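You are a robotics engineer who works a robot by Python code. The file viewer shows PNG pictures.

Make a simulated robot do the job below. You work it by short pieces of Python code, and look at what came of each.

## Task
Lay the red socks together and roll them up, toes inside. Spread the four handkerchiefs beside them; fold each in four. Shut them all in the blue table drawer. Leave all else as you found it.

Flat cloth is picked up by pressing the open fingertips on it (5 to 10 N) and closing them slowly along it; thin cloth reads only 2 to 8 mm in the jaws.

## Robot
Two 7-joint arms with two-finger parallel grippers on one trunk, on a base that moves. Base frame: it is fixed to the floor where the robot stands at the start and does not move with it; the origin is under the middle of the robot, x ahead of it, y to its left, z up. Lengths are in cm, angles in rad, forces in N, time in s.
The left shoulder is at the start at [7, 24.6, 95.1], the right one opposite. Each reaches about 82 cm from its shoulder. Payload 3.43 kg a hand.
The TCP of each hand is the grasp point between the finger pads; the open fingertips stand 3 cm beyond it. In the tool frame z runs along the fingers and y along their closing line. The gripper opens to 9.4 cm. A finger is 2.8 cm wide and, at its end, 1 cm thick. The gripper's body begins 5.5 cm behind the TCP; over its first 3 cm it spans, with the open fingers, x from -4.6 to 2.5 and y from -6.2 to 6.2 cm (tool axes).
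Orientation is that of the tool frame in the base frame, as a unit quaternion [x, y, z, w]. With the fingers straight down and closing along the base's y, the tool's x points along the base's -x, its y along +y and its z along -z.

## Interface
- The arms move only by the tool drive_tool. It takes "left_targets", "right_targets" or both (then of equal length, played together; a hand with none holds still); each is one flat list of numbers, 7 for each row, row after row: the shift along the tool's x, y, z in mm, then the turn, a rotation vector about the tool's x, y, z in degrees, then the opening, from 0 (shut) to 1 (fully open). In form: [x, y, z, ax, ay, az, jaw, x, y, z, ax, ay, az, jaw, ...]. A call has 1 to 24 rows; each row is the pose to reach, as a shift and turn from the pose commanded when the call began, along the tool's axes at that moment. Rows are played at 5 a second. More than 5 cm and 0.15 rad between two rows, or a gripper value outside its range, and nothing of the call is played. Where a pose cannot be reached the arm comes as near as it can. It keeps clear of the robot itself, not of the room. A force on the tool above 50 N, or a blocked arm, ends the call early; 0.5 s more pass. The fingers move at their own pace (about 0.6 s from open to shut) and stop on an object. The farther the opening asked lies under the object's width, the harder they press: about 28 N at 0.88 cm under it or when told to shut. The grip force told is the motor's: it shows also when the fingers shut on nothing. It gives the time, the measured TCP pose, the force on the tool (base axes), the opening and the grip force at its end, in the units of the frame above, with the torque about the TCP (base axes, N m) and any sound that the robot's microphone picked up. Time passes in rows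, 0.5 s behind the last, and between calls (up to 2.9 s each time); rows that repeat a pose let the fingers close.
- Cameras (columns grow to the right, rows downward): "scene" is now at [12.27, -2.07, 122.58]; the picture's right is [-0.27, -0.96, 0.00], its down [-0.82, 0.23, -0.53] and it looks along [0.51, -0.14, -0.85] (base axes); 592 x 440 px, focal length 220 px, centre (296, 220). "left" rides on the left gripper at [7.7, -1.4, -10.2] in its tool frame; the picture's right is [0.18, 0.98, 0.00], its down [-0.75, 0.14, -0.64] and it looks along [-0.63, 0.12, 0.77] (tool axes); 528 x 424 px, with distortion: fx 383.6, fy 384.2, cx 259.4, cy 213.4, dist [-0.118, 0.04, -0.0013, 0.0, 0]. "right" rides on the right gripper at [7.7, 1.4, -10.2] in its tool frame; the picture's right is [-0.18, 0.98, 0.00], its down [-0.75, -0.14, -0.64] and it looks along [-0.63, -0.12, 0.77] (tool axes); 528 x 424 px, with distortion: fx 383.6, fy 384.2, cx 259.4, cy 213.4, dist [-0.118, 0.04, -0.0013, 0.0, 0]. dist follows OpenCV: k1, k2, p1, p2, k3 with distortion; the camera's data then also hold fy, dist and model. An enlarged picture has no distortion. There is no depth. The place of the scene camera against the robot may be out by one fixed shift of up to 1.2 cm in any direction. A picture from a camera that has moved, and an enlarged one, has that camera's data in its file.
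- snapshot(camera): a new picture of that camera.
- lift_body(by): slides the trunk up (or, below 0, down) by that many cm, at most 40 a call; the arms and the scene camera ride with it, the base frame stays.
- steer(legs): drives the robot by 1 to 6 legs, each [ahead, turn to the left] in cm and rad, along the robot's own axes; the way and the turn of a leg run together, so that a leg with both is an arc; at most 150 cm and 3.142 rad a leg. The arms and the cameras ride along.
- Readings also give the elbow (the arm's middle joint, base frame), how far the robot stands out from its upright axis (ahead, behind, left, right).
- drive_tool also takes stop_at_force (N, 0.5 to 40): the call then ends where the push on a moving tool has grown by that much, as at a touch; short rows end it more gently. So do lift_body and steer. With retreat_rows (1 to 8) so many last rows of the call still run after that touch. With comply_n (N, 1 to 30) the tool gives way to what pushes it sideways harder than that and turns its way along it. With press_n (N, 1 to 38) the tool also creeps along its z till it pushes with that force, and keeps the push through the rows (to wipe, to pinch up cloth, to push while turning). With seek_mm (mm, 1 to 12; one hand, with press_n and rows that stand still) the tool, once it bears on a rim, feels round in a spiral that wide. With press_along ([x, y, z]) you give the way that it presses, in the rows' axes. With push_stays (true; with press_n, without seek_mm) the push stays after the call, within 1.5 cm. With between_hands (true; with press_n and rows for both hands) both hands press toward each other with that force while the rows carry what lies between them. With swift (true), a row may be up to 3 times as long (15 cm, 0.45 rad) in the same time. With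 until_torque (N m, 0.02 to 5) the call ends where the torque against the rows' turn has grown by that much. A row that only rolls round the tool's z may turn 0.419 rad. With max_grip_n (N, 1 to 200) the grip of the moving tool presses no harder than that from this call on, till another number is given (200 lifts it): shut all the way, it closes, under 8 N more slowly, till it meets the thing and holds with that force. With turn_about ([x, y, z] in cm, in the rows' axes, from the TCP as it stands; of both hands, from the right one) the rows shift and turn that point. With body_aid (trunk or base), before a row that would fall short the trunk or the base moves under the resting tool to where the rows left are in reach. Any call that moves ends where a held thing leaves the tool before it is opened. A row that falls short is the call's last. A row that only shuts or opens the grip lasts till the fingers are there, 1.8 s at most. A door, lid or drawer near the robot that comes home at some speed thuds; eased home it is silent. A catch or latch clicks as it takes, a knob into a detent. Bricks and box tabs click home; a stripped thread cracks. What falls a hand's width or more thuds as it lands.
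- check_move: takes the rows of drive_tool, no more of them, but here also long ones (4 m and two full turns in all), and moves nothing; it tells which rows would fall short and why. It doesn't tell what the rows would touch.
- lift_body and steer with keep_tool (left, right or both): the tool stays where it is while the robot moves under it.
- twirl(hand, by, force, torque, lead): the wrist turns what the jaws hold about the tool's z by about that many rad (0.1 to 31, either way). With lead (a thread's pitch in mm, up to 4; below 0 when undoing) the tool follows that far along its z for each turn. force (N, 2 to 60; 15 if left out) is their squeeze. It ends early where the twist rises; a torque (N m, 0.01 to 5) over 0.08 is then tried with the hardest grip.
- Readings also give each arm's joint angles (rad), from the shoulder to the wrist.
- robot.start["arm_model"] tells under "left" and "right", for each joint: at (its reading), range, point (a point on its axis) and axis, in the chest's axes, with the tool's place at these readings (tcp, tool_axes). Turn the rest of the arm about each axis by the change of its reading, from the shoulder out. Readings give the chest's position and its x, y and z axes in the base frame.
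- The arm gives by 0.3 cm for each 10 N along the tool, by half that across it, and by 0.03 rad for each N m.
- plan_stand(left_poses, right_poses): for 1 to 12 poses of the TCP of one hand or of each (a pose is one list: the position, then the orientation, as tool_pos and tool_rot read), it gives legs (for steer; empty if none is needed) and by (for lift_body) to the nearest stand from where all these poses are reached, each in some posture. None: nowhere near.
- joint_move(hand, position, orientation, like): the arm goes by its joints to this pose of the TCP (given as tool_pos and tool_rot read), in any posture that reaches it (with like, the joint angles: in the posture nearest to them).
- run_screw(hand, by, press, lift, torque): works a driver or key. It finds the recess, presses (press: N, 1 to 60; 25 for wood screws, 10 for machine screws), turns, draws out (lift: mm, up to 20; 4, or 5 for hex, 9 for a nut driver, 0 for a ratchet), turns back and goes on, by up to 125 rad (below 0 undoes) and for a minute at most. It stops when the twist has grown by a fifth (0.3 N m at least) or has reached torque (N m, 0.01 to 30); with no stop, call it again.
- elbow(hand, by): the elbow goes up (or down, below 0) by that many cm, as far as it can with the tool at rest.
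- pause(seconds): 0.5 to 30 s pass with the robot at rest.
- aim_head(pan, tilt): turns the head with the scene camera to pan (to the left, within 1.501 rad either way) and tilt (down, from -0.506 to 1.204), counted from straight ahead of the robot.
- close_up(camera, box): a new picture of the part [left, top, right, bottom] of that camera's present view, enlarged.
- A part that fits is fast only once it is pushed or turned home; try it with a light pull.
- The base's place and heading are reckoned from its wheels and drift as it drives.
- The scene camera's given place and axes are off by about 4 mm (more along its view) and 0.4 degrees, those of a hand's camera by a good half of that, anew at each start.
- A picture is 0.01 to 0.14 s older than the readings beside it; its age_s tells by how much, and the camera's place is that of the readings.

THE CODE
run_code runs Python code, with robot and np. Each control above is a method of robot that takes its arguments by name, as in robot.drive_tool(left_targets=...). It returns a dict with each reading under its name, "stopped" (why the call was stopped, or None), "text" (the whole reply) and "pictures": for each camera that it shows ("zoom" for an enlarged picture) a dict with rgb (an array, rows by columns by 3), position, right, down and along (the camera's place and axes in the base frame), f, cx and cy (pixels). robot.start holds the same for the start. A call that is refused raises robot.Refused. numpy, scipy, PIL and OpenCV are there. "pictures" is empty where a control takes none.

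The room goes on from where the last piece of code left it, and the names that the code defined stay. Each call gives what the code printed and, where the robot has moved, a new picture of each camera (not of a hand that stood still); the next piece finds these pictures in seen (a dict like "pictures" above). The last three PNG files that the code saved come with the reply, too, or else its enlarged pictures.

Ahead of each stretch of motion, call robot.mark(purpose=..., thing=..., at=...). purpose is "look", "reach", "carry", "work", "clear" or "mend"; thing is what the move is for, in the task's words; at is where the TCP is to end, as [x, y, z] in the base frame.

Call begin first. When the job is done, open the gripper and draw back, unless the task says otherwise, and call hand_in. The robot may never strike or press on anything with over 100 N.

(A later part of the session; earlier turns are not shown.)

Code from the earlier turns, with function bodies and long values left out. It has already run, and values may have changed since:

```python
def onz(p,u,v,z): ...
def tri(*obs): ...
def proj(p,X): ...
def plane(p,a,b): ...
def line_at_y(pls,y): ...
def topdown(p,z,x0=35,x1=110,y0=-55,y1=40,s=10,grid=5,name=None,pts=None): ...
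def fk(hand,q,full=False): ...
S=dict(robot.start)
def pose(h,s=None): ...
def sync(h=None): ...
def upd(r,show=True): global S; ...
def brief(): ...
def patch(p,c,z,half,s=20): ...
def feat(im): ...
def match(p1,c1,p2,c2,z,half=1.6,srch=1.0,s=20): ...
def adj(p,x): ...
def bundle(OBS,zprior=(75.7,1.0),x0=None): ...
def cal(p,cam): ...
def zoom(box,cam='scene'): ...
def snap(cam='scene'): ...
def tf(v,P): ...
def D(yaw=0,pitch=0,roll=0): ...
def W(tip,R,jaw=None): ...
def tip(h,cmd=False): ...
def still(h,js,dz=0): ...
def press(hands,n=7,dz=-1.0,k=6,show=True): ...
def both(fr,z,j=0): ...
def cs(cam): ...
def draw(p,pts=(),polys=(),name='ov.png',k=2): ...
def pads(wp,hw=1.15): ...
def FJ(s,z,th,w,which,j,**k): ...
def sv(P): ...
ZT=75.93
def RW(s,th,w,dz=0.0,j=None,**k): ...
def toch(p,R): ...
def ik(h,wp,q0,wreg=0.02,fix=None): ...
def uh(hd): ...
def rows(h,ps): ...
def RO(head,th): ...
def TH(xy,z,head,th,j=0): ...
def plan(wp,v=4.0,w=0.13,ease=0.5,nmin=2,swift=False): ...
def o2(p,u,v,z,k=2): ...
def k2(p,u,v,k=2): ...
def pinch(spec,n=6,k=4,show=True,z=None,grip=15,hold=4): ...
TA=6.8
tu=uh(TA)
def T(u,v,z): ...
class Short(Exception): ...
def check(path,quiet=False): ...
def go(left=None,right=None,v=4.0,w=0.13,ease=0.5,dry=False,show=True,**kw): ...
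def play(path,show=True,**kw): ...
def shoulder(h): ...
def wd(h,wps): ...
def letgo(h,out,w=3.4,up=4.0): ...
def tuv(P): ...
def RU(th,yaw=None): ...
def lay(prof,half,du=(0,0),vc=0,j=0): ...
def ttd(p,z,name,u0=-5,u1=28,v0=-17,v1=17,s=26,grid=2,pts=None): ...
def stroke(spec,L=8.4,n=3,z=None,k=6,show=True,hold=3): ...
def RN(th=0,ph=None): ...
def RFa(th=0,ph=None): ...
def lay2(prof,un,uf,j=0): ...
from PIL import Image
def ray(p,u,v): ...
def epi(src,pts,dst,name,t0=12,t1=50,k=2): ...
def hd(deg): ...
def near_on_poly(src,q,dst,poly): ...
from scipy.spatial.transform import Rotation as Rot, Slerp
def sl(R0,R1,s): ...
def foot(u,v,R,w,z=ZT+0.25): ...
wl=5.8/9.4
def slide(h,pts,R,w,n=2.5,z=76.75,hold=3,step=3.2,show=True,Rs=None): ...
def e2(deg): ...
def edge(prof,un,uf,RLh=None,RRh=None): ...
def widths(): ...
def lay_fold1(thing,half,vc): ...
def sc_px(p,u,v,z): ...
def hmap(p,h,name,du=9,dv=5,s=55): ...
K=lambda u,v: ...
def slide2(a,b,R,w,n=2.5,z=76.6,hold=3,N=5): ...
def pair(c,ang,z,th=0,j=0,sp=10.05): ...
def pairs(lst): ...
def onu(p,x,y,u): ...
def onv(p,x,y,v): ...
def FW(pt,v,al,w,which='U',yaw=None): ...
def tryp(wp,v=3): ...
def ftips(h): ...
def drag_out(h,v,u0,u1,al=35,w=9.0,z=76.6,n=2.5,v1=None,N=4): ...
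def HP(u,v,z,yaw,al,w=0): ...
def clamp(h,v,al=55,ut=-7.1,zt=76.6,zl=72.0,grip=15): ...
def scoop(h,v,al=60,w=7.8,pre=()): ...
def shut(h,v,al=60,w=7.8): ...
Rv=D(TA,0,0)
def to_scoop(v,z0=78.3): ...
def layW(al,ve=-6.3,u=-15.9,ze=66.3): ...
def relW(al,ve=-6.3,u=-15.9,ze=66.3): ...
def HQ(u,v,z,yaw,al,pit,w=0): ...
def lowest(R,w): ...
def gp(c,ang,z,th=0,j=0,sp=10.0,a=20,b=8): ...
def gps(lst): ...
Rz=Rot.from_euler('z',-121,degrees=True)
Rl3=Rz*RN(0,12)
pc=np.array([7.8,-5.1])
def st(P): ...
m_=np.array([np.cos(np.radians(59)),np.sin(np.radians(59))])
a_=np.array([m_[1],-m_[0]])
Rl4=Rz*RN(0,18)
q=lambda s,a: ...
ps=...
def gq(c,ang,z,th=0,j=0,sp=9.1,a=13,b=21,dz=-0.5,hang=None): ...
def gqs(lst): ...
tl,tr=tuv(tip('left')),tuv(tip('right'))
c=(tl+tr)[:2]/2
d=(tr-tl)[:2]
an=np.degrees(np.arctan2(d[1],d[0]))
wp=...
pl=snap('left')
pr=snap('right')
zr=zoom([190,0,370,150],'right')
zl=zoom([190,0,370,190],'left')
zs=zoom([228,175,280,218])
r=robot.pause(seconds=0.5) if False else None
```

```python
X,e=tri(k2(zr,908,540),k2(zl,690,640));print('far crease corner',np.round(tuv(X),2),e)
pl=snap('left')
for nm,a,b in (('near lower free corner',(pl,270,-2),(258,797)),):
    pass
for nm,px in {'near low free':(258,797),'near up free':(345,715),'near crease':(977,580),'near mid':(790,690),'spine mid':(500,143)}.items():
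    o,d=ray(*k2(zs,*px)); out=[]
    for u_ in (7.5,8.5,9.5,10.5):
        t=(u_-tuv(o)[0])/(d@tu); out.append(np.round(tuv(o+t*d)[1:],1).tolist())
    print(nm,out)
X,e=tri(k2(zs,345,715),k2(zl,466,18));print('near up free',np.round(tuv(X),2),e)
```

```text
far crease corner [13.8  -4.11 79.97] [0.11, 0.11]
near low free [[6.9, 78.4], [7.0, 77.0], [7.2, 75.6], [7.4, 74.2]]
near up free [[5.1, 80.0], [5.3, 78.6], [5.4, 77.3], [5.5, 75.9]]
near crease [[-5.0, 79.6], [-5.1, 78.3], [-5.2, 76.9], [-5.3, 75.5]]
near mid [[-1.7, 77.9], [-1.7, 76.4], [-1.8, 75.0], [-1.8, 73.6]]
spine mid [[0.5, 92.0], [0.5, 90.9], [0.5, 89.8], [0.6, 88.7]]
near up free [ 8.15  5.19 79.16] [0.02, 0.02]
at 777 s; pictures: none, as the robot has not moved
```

```python
vc=2.0
seq=[((7,1.0),88.3,-5),((3.5,1.6),85.6,-10),((-1,vc),81.7,-13),((-4.5,vc),78.7,-16),((-6.6,vc),77.6,-20),((-8.0,vc),77.3,-24)]
wp=gqs([((c_,-90,z_,th_),dict(sp=8.85,a=14,b=20,dz=-0.3)) for c_,z_,th_ in seq])
robot.mark(purpose='work',thing='green handkerchief',at=list(map(float,wp['right'][-1][0])))
go(**wp,v=[2.5,3,3,3,2.2,1.5],w=0.1)
pl=snap('left');Image.fromarray(pl['rgb']).resize((1056,848),Image.LANCZOS).save('l.png')
pr=snap('right');Image.fromarray(pr['rgb']).resize((1056,848),Image.LANCZOS).save('r.png')
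zs=zoom([215,190,315,275]);Image.fromarray(zs['rgb']).resize((1184,880),Image.LANCZOS).save('s.png')
```

```text
t 779.9 stopped: None
  left pos [44.05  4.35 79.31] z [ 0.42 -0.29 -0.86] y [0.91 0.11 0.4 ] F [ 0.  -3.4 -0.7] w 0.3 gf 14.4 q [ 1.54  0.78  1.03  2.31 -2.24 -1.06  0.55]
  right pos [45.25 -6.26 79.41] z [ 0.36  0.29 -0.89] y [0.91 0.11 0.41] F [ 0.   2.4 -1.4] w 0.26 gf 14.0 q [ 1.22  0.75  1.36  2.28  0.23  1.4  -0.31]
at 780 s; pictures: scene, right, left, l.png, r.png, s.png
```

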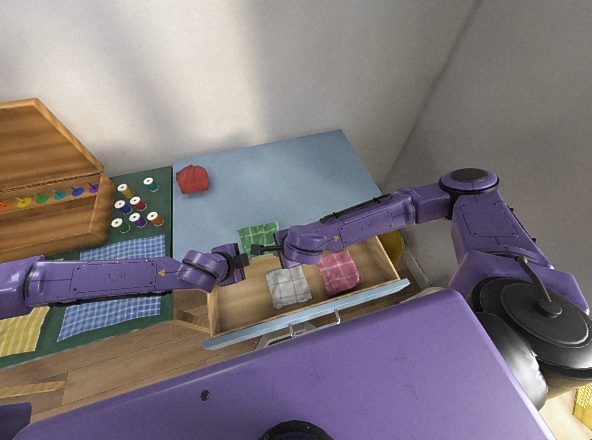

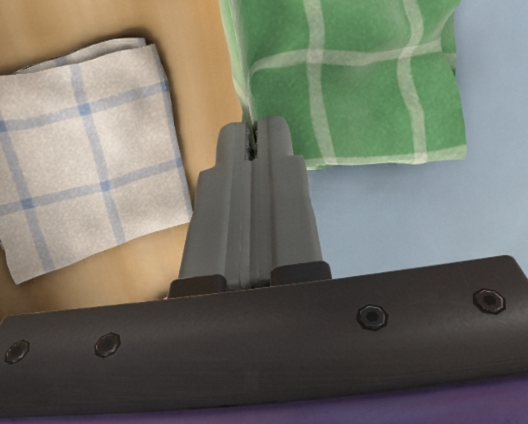

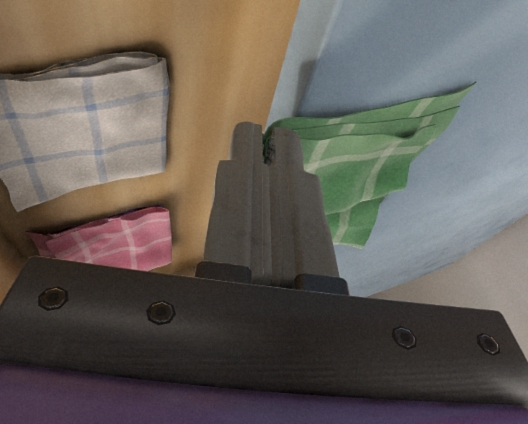

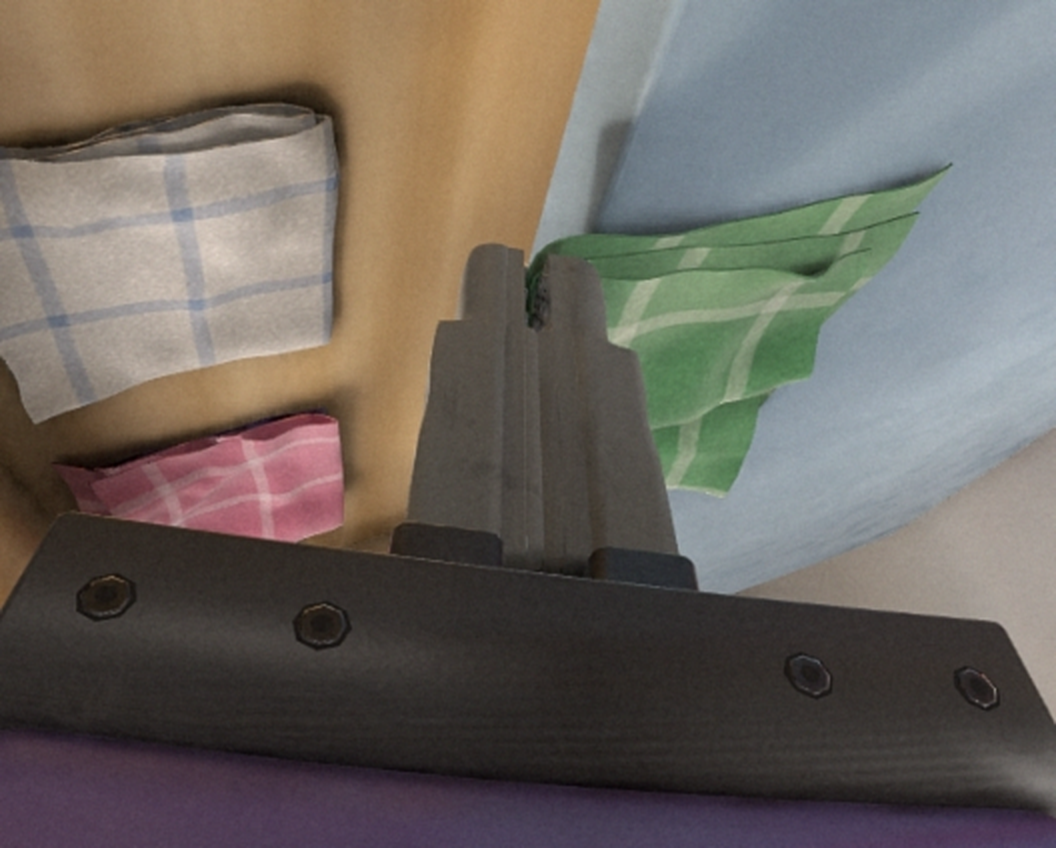

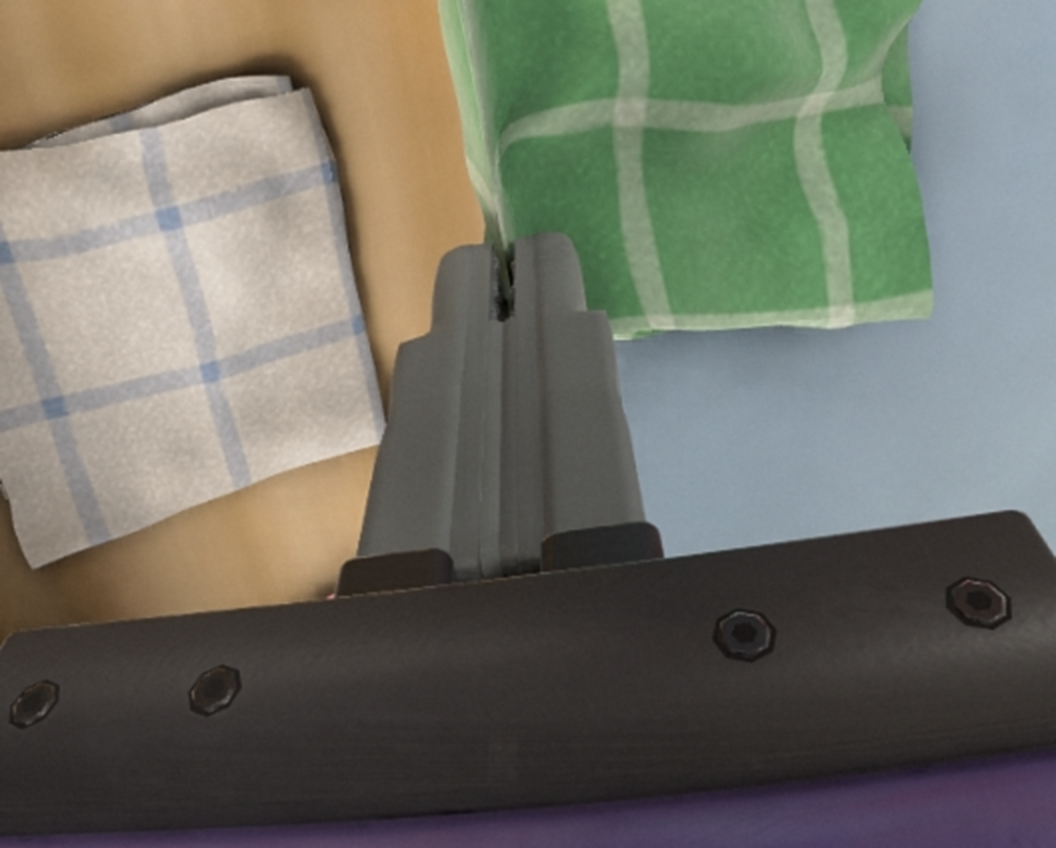

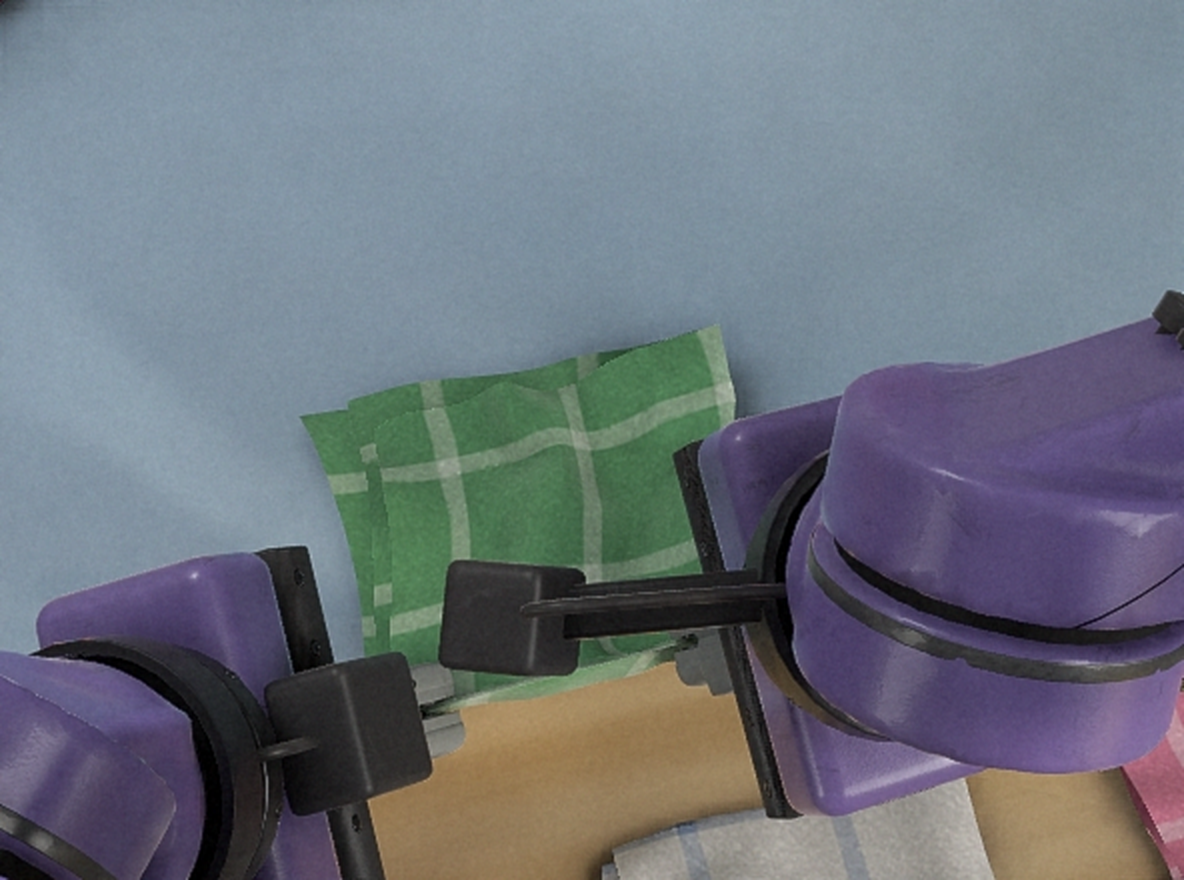

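```python
seq=[((-8.7,vc),77.1,-24,2.0,8.85),((-9.7,vc),77.1,-24,3.6,8.85),((-11.6,vc),77.6,-24,3.6,9.0),((-13,vc+2),79.5,-24,3.6,13)]
wp=gqs([((c_,-90,z_,th_,w_/9.4),dict(sp=sp_,a=14,b=20,dz=-0.3)) for c_,z_,th_,w_,sp_ in seq])
robot.mark(purpose='clear',thing='green handkerchief',at=list(map(float,wp['right'][-1][0])))
go(**wp,v=[0.8,1.0,1.8,2.5],w=0.1,show=False)
r=robot.lift_body(by=11,keep_tool='right');upd(r);sync()
print(tuv(tip('left')),tuv(tip('right')),S['chest position'])
pr=snap('right');Image.fromarray(pr['rgb']).resize((1056,848),Image.LANCZOS).save('r.png')
zs=zoom([220,200,320,285]);Image.fromarray(zs['rgb']).resize((1184,880),Image.LANCZOS).save('s.png')
ttd(zs,ZT+0.4,'g_top.png',u0=-14,u1=8,v0=-9,v1=13,s=38,grid=1)
```

```text
6 rows: left hand would fall short: row 6 (row 6: joint 4 at its end (1 is at the shoulder); short by 1.5 cm and 0.0 rad; the last pose is in reach with the trunk moved by 5.0 cm; with body_aid the robot looks for a place from which the rows are in reach)
Traceback (most recent call last):
  File "code293", line 5, in <module>
    go(**wp,v=[0.8,1.0,1.8,2.5],w=0.1,show=False)
    ~~^^^^^^^^^^^^^^^^^^^^^^^^^^^^^^^^^^^^^^^^^^^
  File "code56", line 13, in go
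    if not check(path,True)['ok']: raise Short('path not in reach')
                                   ^^^^^^^^^^^^^^^^^^^^^^^^^^^^^^^^
Short: path not in reach
at 780 s; pictures: scene
```

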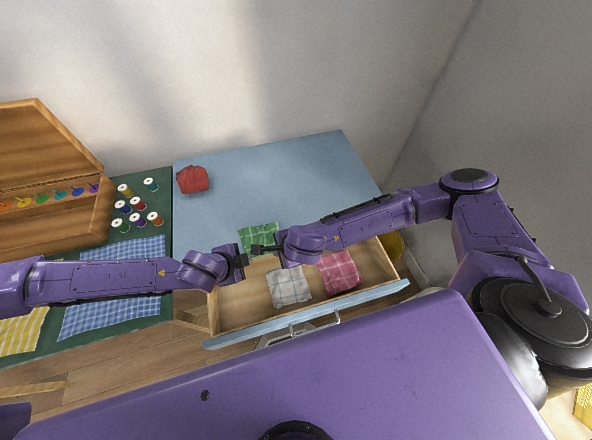

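```python
wp=gqs([((c_,-90,z_,th_,w_/9.4),dict(sp=sp_,a=14,b=20,dz=-0.3)) for c_,z_,th_,w_,sp_ in seq])
wp['left'][2]=W(T(-11.4,6.5,77.5),Rot.from_euler('z',-90,degrees=True)*RN(-21,18),3.6/9.4)
wp['left'][3]=W(T(-12,10,80),Rot.from_euler('z',-90,degrees=True)*RN(-10,12),3.6/9.4)
print(wd('left',wp['left']))
robot.mark(purpose='clear',thing='green handkerchief',at=list(map(float,wp['right'][-1][0])))
go(**wp,v=[0.8,1.0,1.8,2.5],w=0.1,show=False)
r=robot.lift_body(by=11,keep_tool='right');upd(r);sync()
print(tuv(tip('left')),tuv(tip('right')),S['chest position'])
pr=snap('right');Image.fromarray(pr['rgb']).resize((1056,848),Image.LANCZOS).save('r.png')
zs=zoom([220,200,320,285]);Image.fromarray(zs['rgb']).resize((1184,880),Image.LANCZOS).save('s.png')
ttd(zs,ZT+0.4,'g_top.png',u0=-14,u1=8,v0=-9,v1=13,s=38,grid=1)
```

```text
[30.22 29.48 28.48 28.58]
t 784.6 stopped: None
  left pos [40.24  7.14 93.65] z [ 0.19 -0.19 -0.96] y [0.98 0.12 0.17] F [ 0.4 -0.8 -1. ] w 3.59 gf 0.0 q [ 1.71  0.83  1.05  2.4  -1.69 -1.21  0.42]
  right pos [40.28 -6.92 81.6 ] z [ 0.36  0.28 -0.89] y [0.91 0.11 0.41] F [ 0.4  0.7 -1.4] w 3.55 gf 0.1 q [ 1.04  0.69  1.2   2.2  -0.06  1.34 -0.14]
[-12.07  10.08  90.76] [-13.03  -2.55  78.93] [7.3, -5.78, 122.46]
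at 785 s; pictures: scene, right, left, r.png, s.png, g_top.png
```

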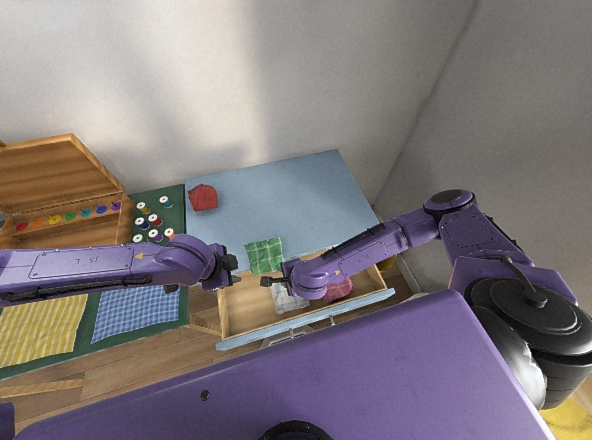

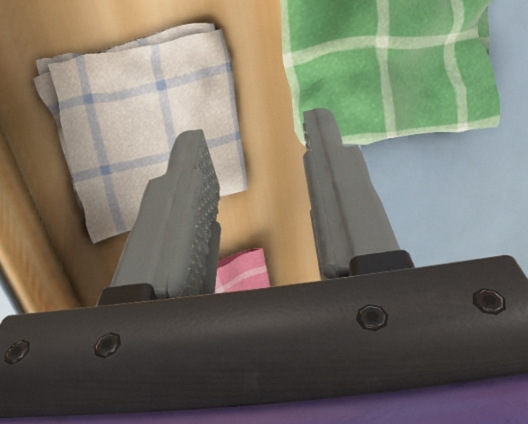

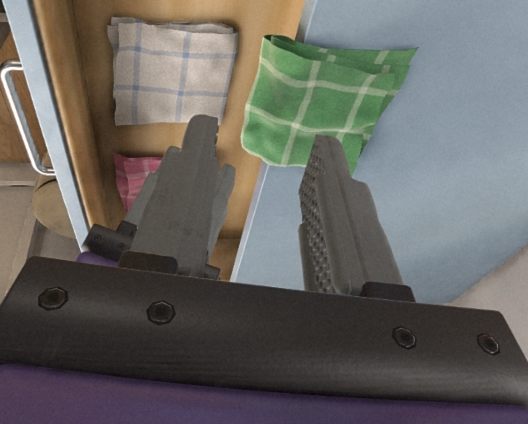

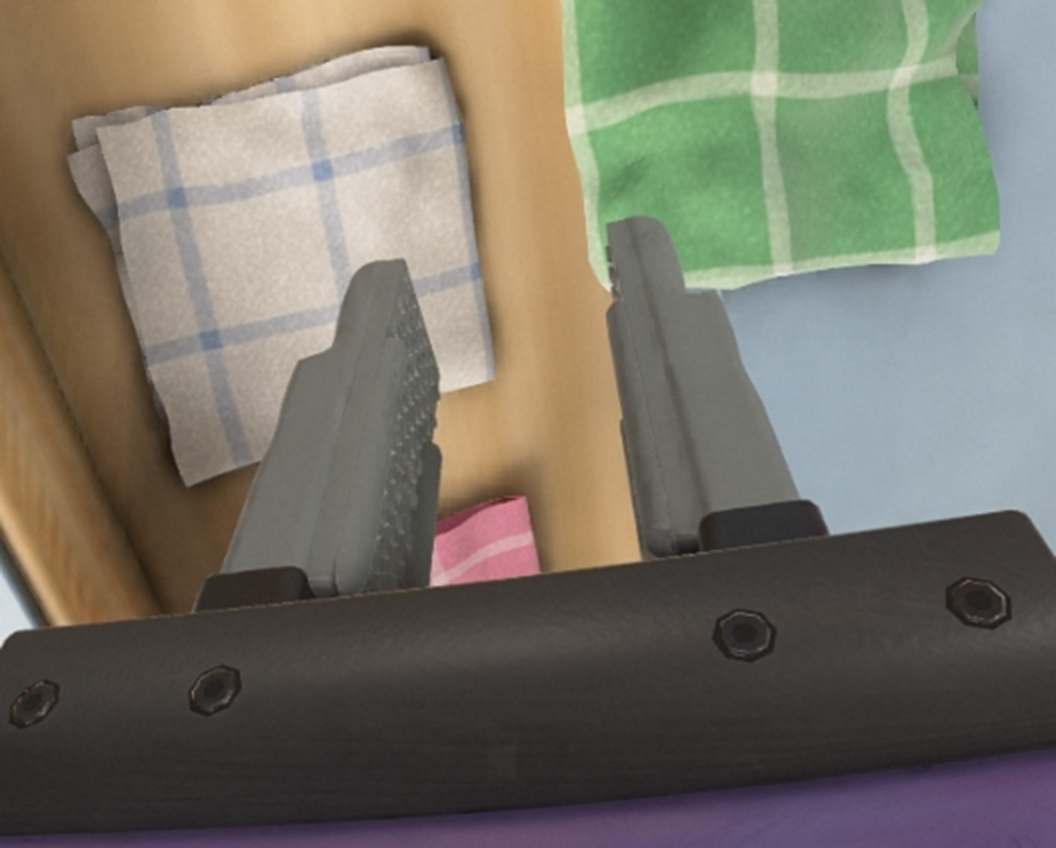

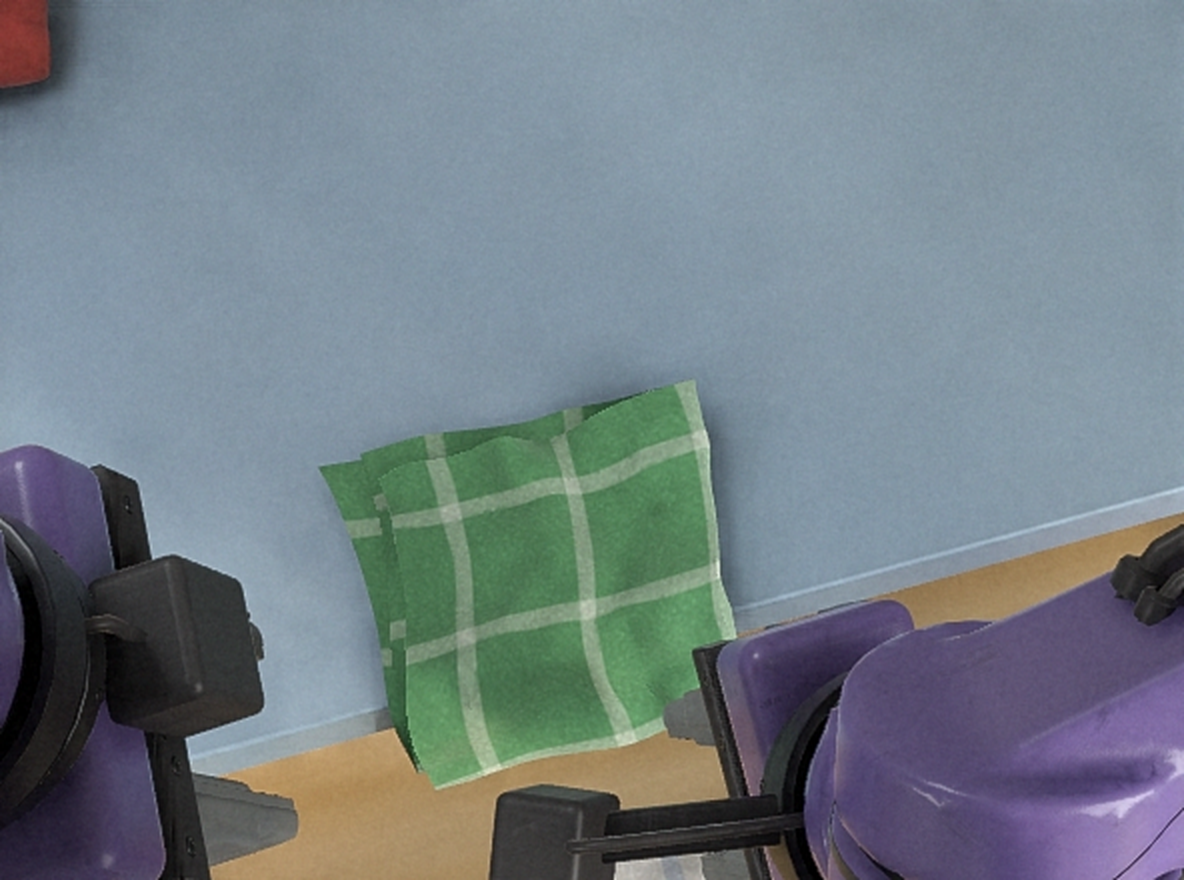

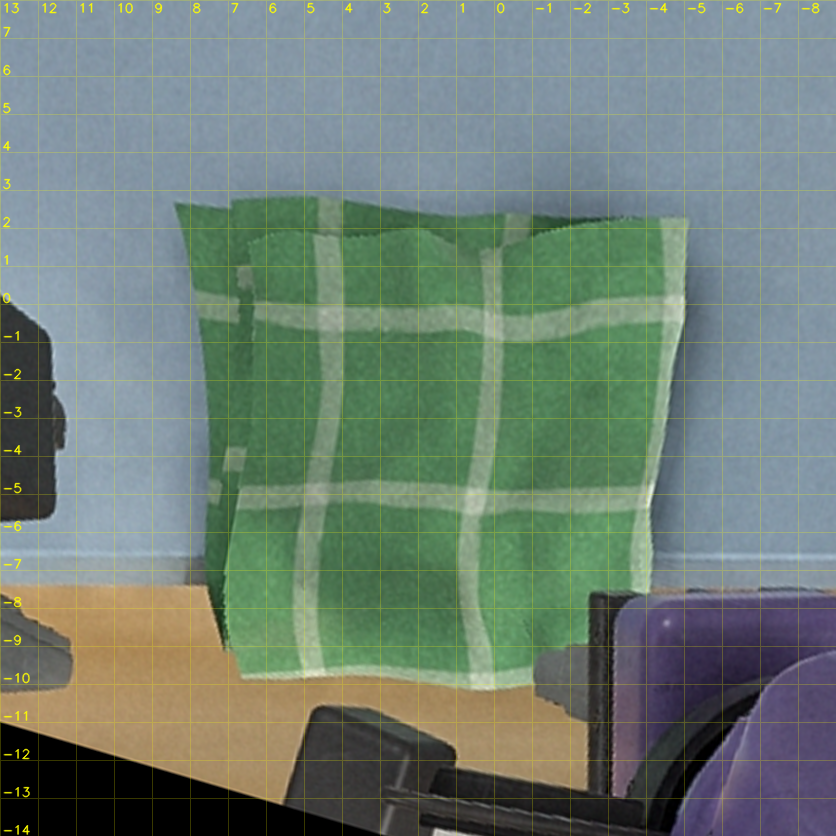

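```python
pl=snap('left'); zl=zoom([220,15,430,185],'left')
Image.fromarray(zl['rgb']).resize((zl['rgb'].shape[1]*2,zl['rgb'].shape[0]*2),Image.LANCZOS).save('l.png')
X,e=tri(k2(zs,622,741),k2(pr,574,118));print(np.round(tuv(X),2),e)
```

```text
[-9.88  0.41 75.92] [0.05, 0.05]
at 785 s; pictures: l.png
```

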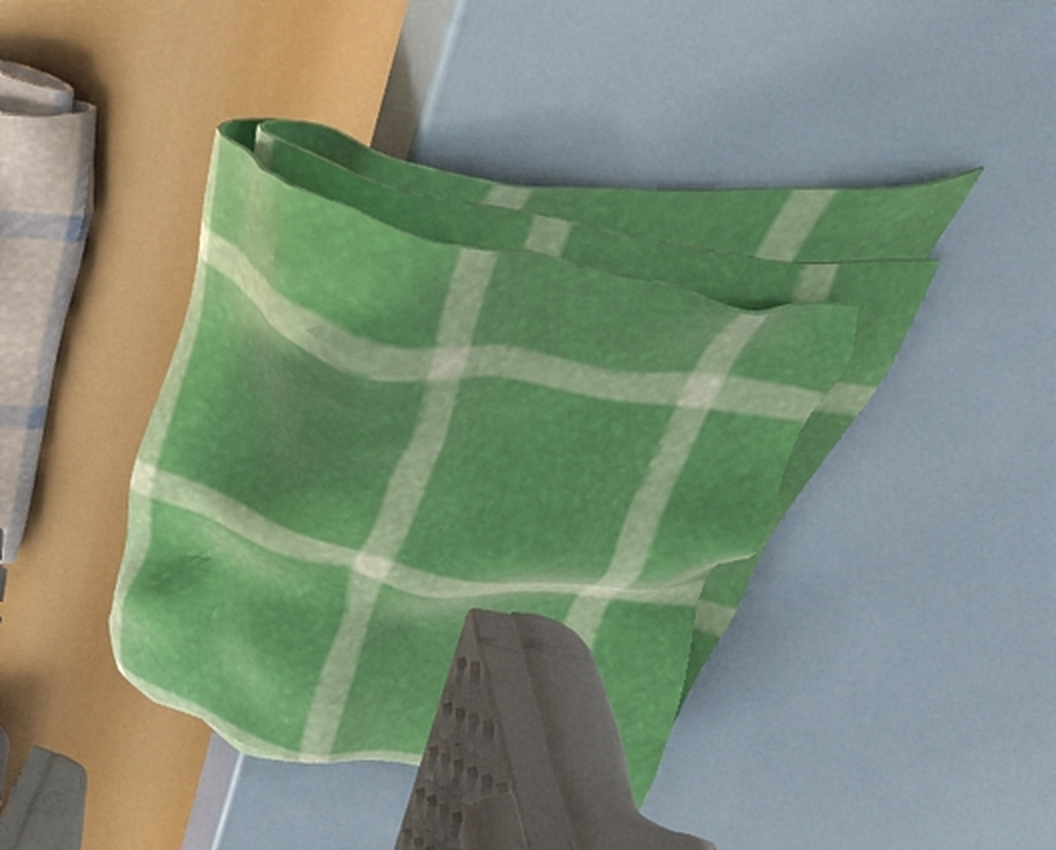

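```python
zk=zoom([178,176,232,220]);Image.fromarray(zk['rgb']).resize((1184,880),Image.LANCZOS).save('s.png')
ttd(zk,ZT+2,'k_top.png',u0=18,u1=40,v0=10,v1=32,s=38,grid=1)
print(wl*9.4, np.round(Rv.as_matrix(),2))
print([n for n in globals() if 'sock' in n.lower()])
```

```text
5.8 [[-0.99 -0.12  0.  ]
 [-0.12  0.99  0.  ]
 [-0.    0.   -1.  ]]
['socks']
at 785 s; pictures: s.png, k_top.png
```

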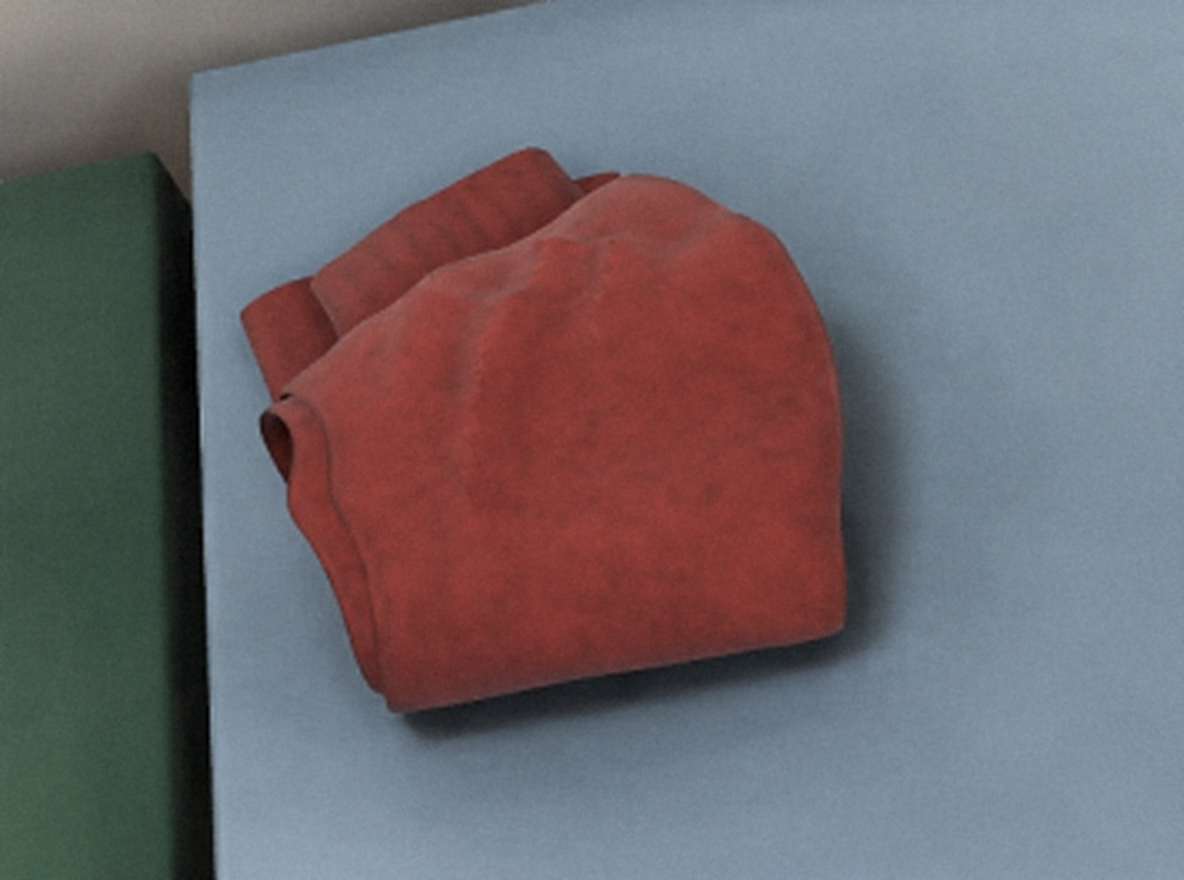

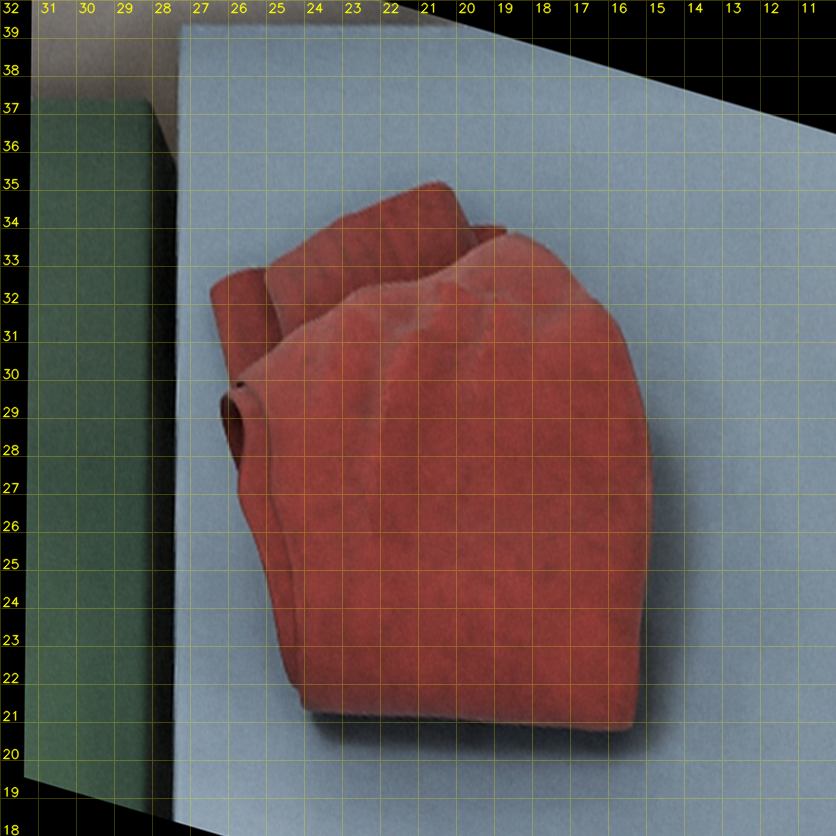

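```python
vg=1.5
Rr=[FW((-13.6,75.8),vg-0.8,46,5.6,'L'),FW((-11.2,73.7),vg,60,6,'L'),FW((-7.9,74.2),vg,60,6,'L'),FW((-7.5,75.5),vg,60,5.6,'L')]
Rk=D(TA-3,35,0)
L=[W(T(-2,15,90.5),D(TA-55,15,0),4/9.4),W(T(10,19,88.5),D(TA-22,28,0),4/9.4),W(T(19,20,86),Rk,4/9.4),W(T(21.5,20,85),Rk,4/9.4)]
print(wd('left',L))
robot.mark(purpose='reach',thing='green handkerchief',at=list(map(float,Rr[-1][0])))
go(left=L,right=Rr,v=[4,4,3,1.3],w=0.14,max_grip_n=200)
pr=snap('right');Image.fromarray(pr['rgb']).resize((1056,848),Image.LANCZOS).save('r.png')
pl=snap('left');Image.fromarray(pl['rgb']).resize((1056,848),Image.LANCZOS).save('l.png')
print(ftips('right'))
```

```text
[36.6  42.74 49.9  52.57]
t 788.0 stopped: None
  left pos [71.32 20.23 87.46] z [ 0.57  0.04 -0.82] y [-0.07  1.    0.  ] F [-1.3 -2.5 -1.8] w 3.89 gf 0.1 q [ 1.46  0.57  1.16  1.34 -1.96 -0.83  1.36]
  right pos [45.22 -1.55 79.48] z [ 0.86  0.1  -0.5 ] y [0.5  0.06 0.87] F [-1.8  0.5 -2.7] w 5.59 gf 0.1 q [ 1.04  0.17  0.94  1.78 -0.78  2.   -0.05]
[array([-4.67,  1.48, 80.39]), array([-7.47,  1.49, 75.56])]
at 788 s; pictures: scene, right, left, r.png, l.png
```

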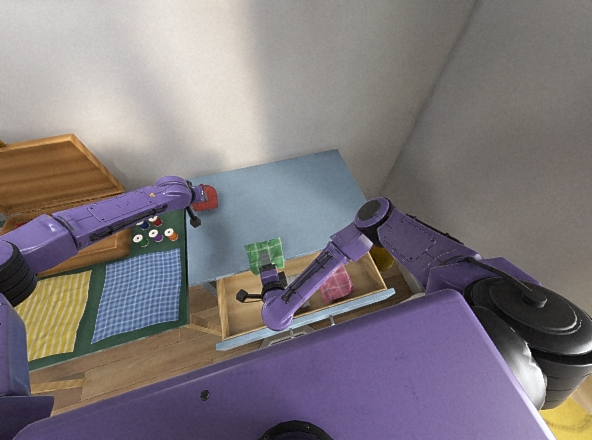

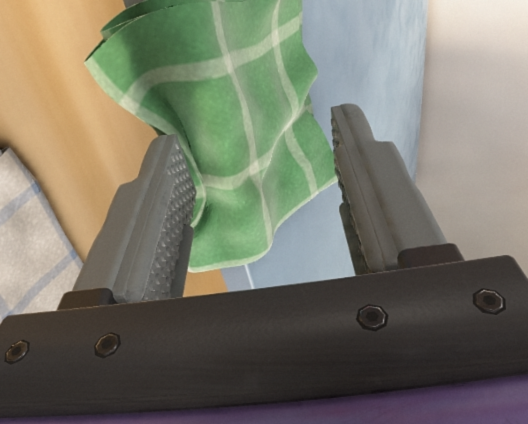

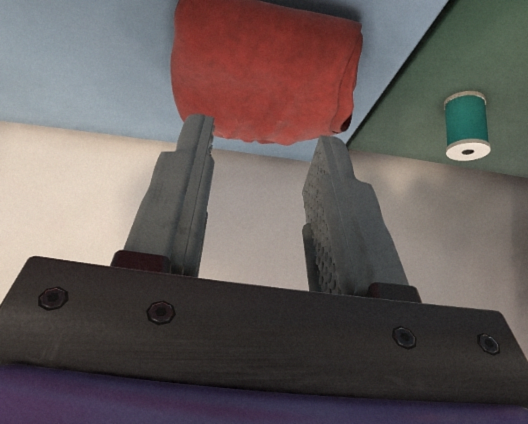

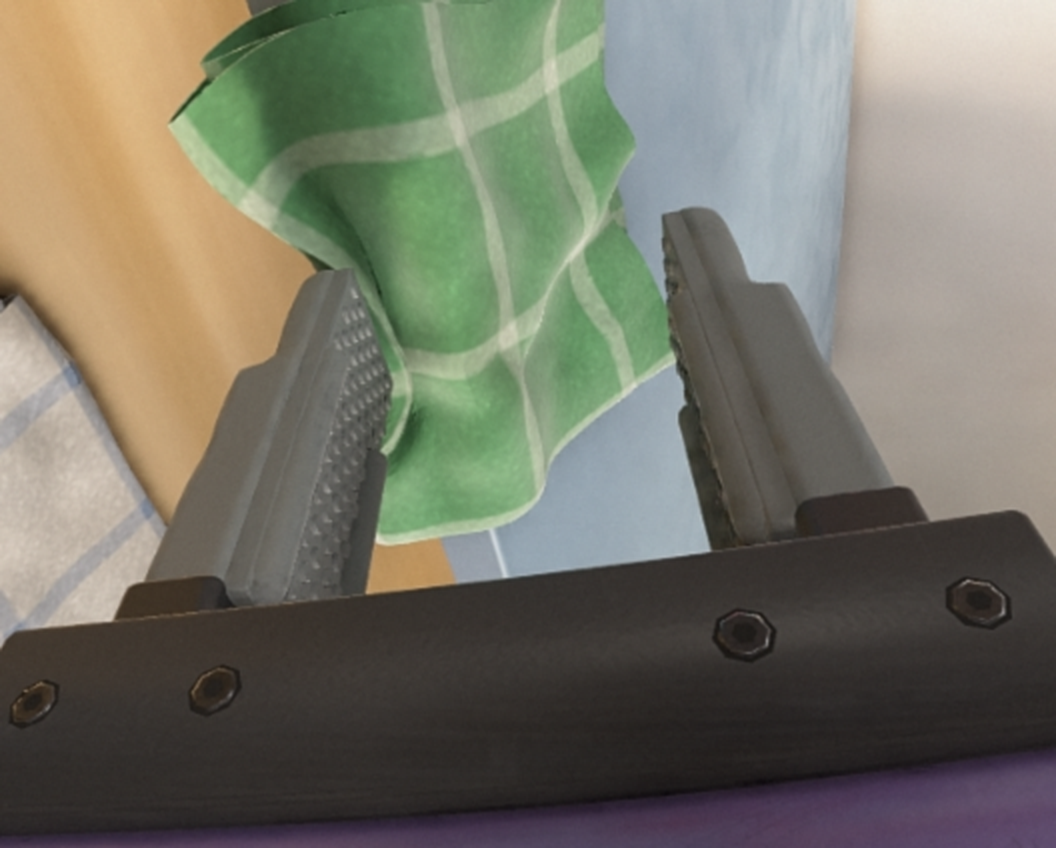

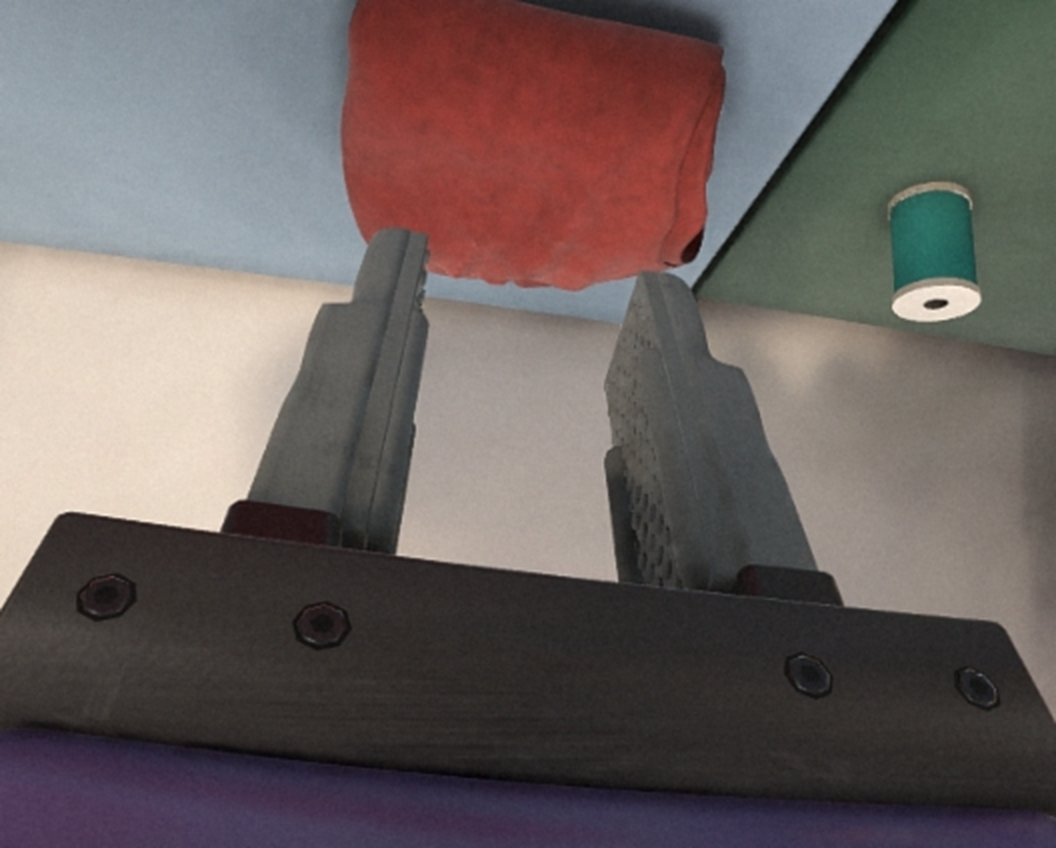

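```python
zr=zoom([70,0,330,290],'right')
Image.fromarray(zr['rgb']).resize((zr['rgb'].shape[1]*2,zr['rgb'].shape[0]*2),Image.LANCZOS).save('r.png')
zs=zoom([235,228,300,290]);Image.fromarray(zs['rgb']).resize((zs['rgb'].shape[1]*2,zs['rgb'].shape[0]*2),Image.LANCZOS).save('s.png')
ttd(zs,ZT+0.4,'g_top.png',u0=-14,u1=8,v0=-9,v1=13,s=38,grid=1)
print(tuv(zr['position']))
```

```text
[-16.73   9.27  85.91]
at 788 s; pictures: r.png, s.png, g_top.png
```

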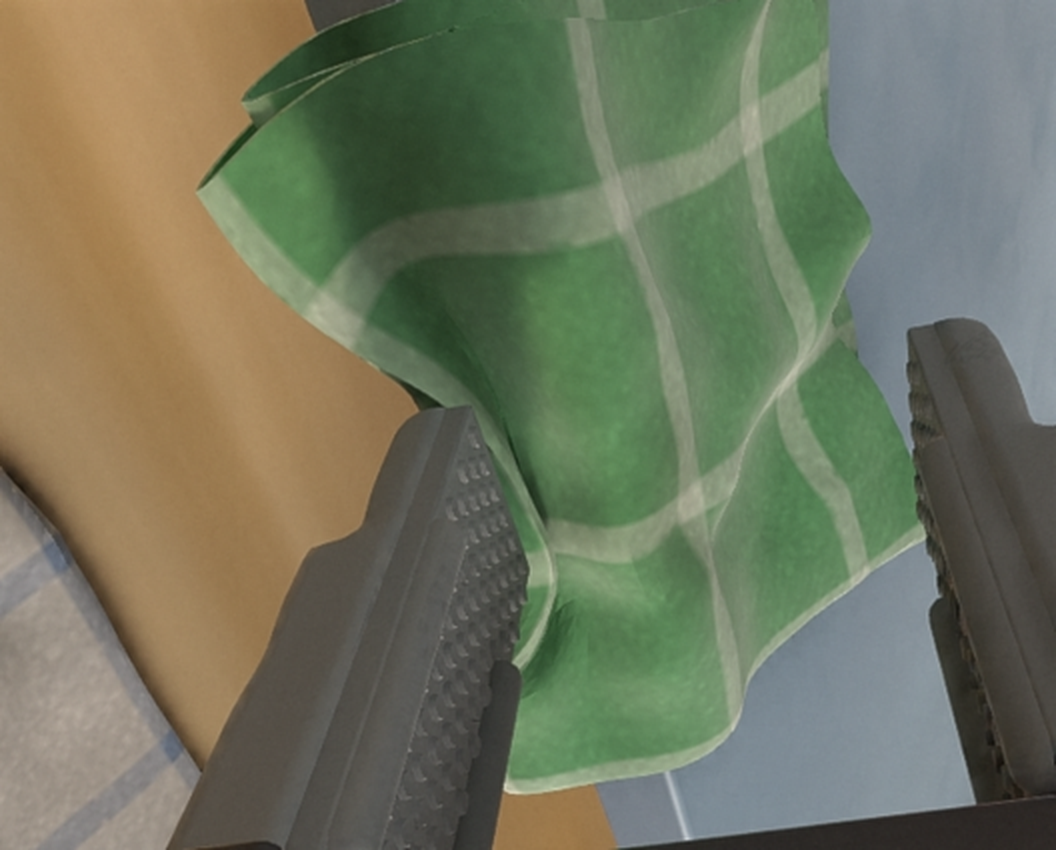

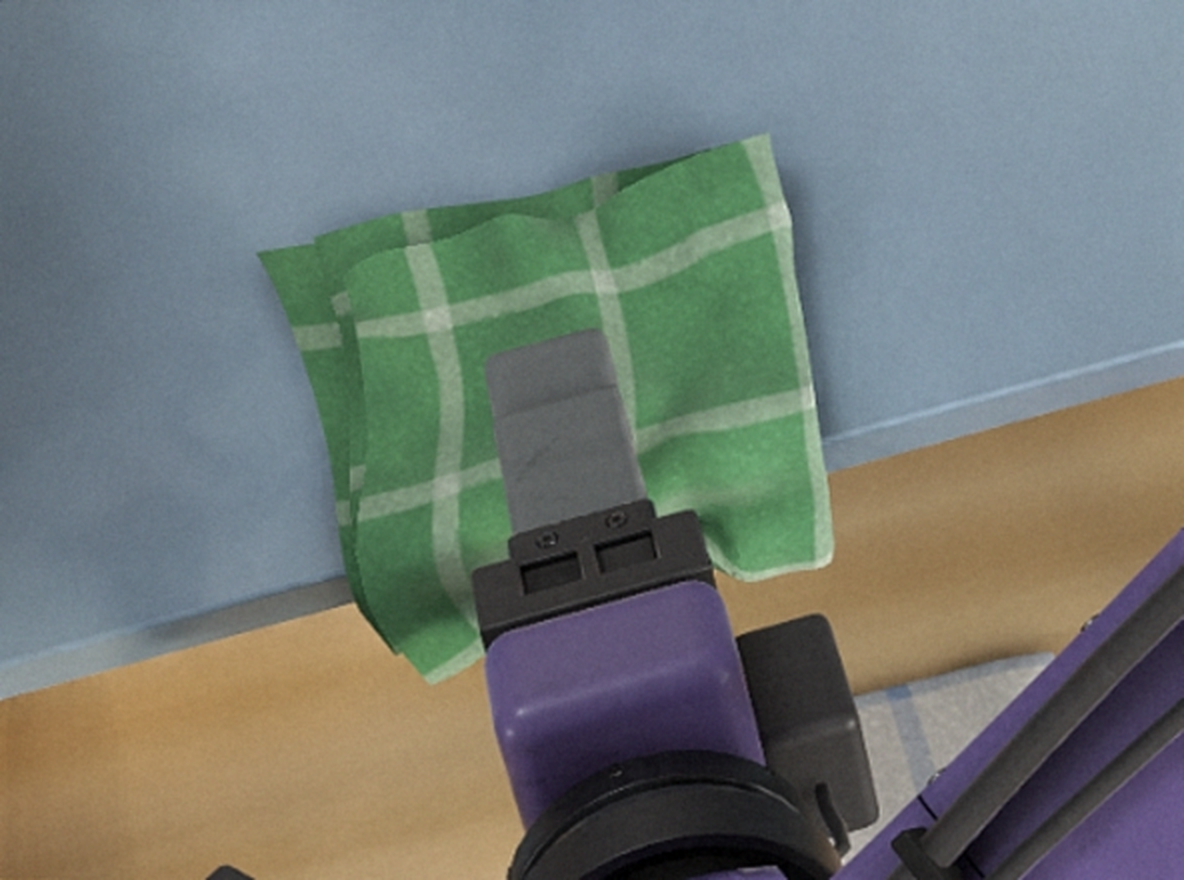

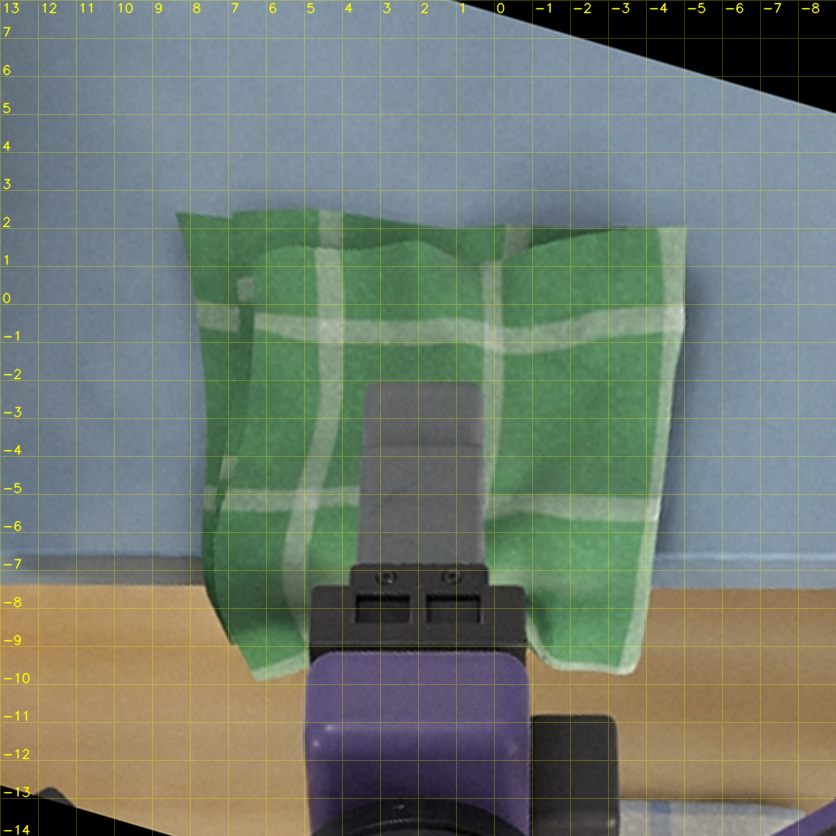

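```python
robot.mark(purpose='mend',thing='green handkerchief',at=list(map(float,FW((-6.95,75.9),vg,60,7.8,'L')[0])))
r=scoop('right',vg,pre=[FW((-9.6,74.6),vg,60,6.2,'L'),FW((-10.7,72.4),vg,60,7.8,'L')])
zr=zoom([20,0,330,290],'right')
Image.fromarray(zr['rgb']).resize((zr['rgb'].shape[1]*2,zr['rgb'].shape[0]*2),Image.LANCZOS).save('r.png')
zs=zoom([235,228,300,290]);ttd(zs,ZT+0.4,'g_top.png',u0=-14,u1=8,v0=-9,v1=13,s=38,grid=1)
print(ftips('right'),S['right_force'])
```

```text
[array([-3.02,  1.49, 82.7 ]), array([-6.92,  1.51, 75.97])] [-1.1, 0.3, -2.6]
at 790 s; pictures: scene, right, r.png, g_top.png
```

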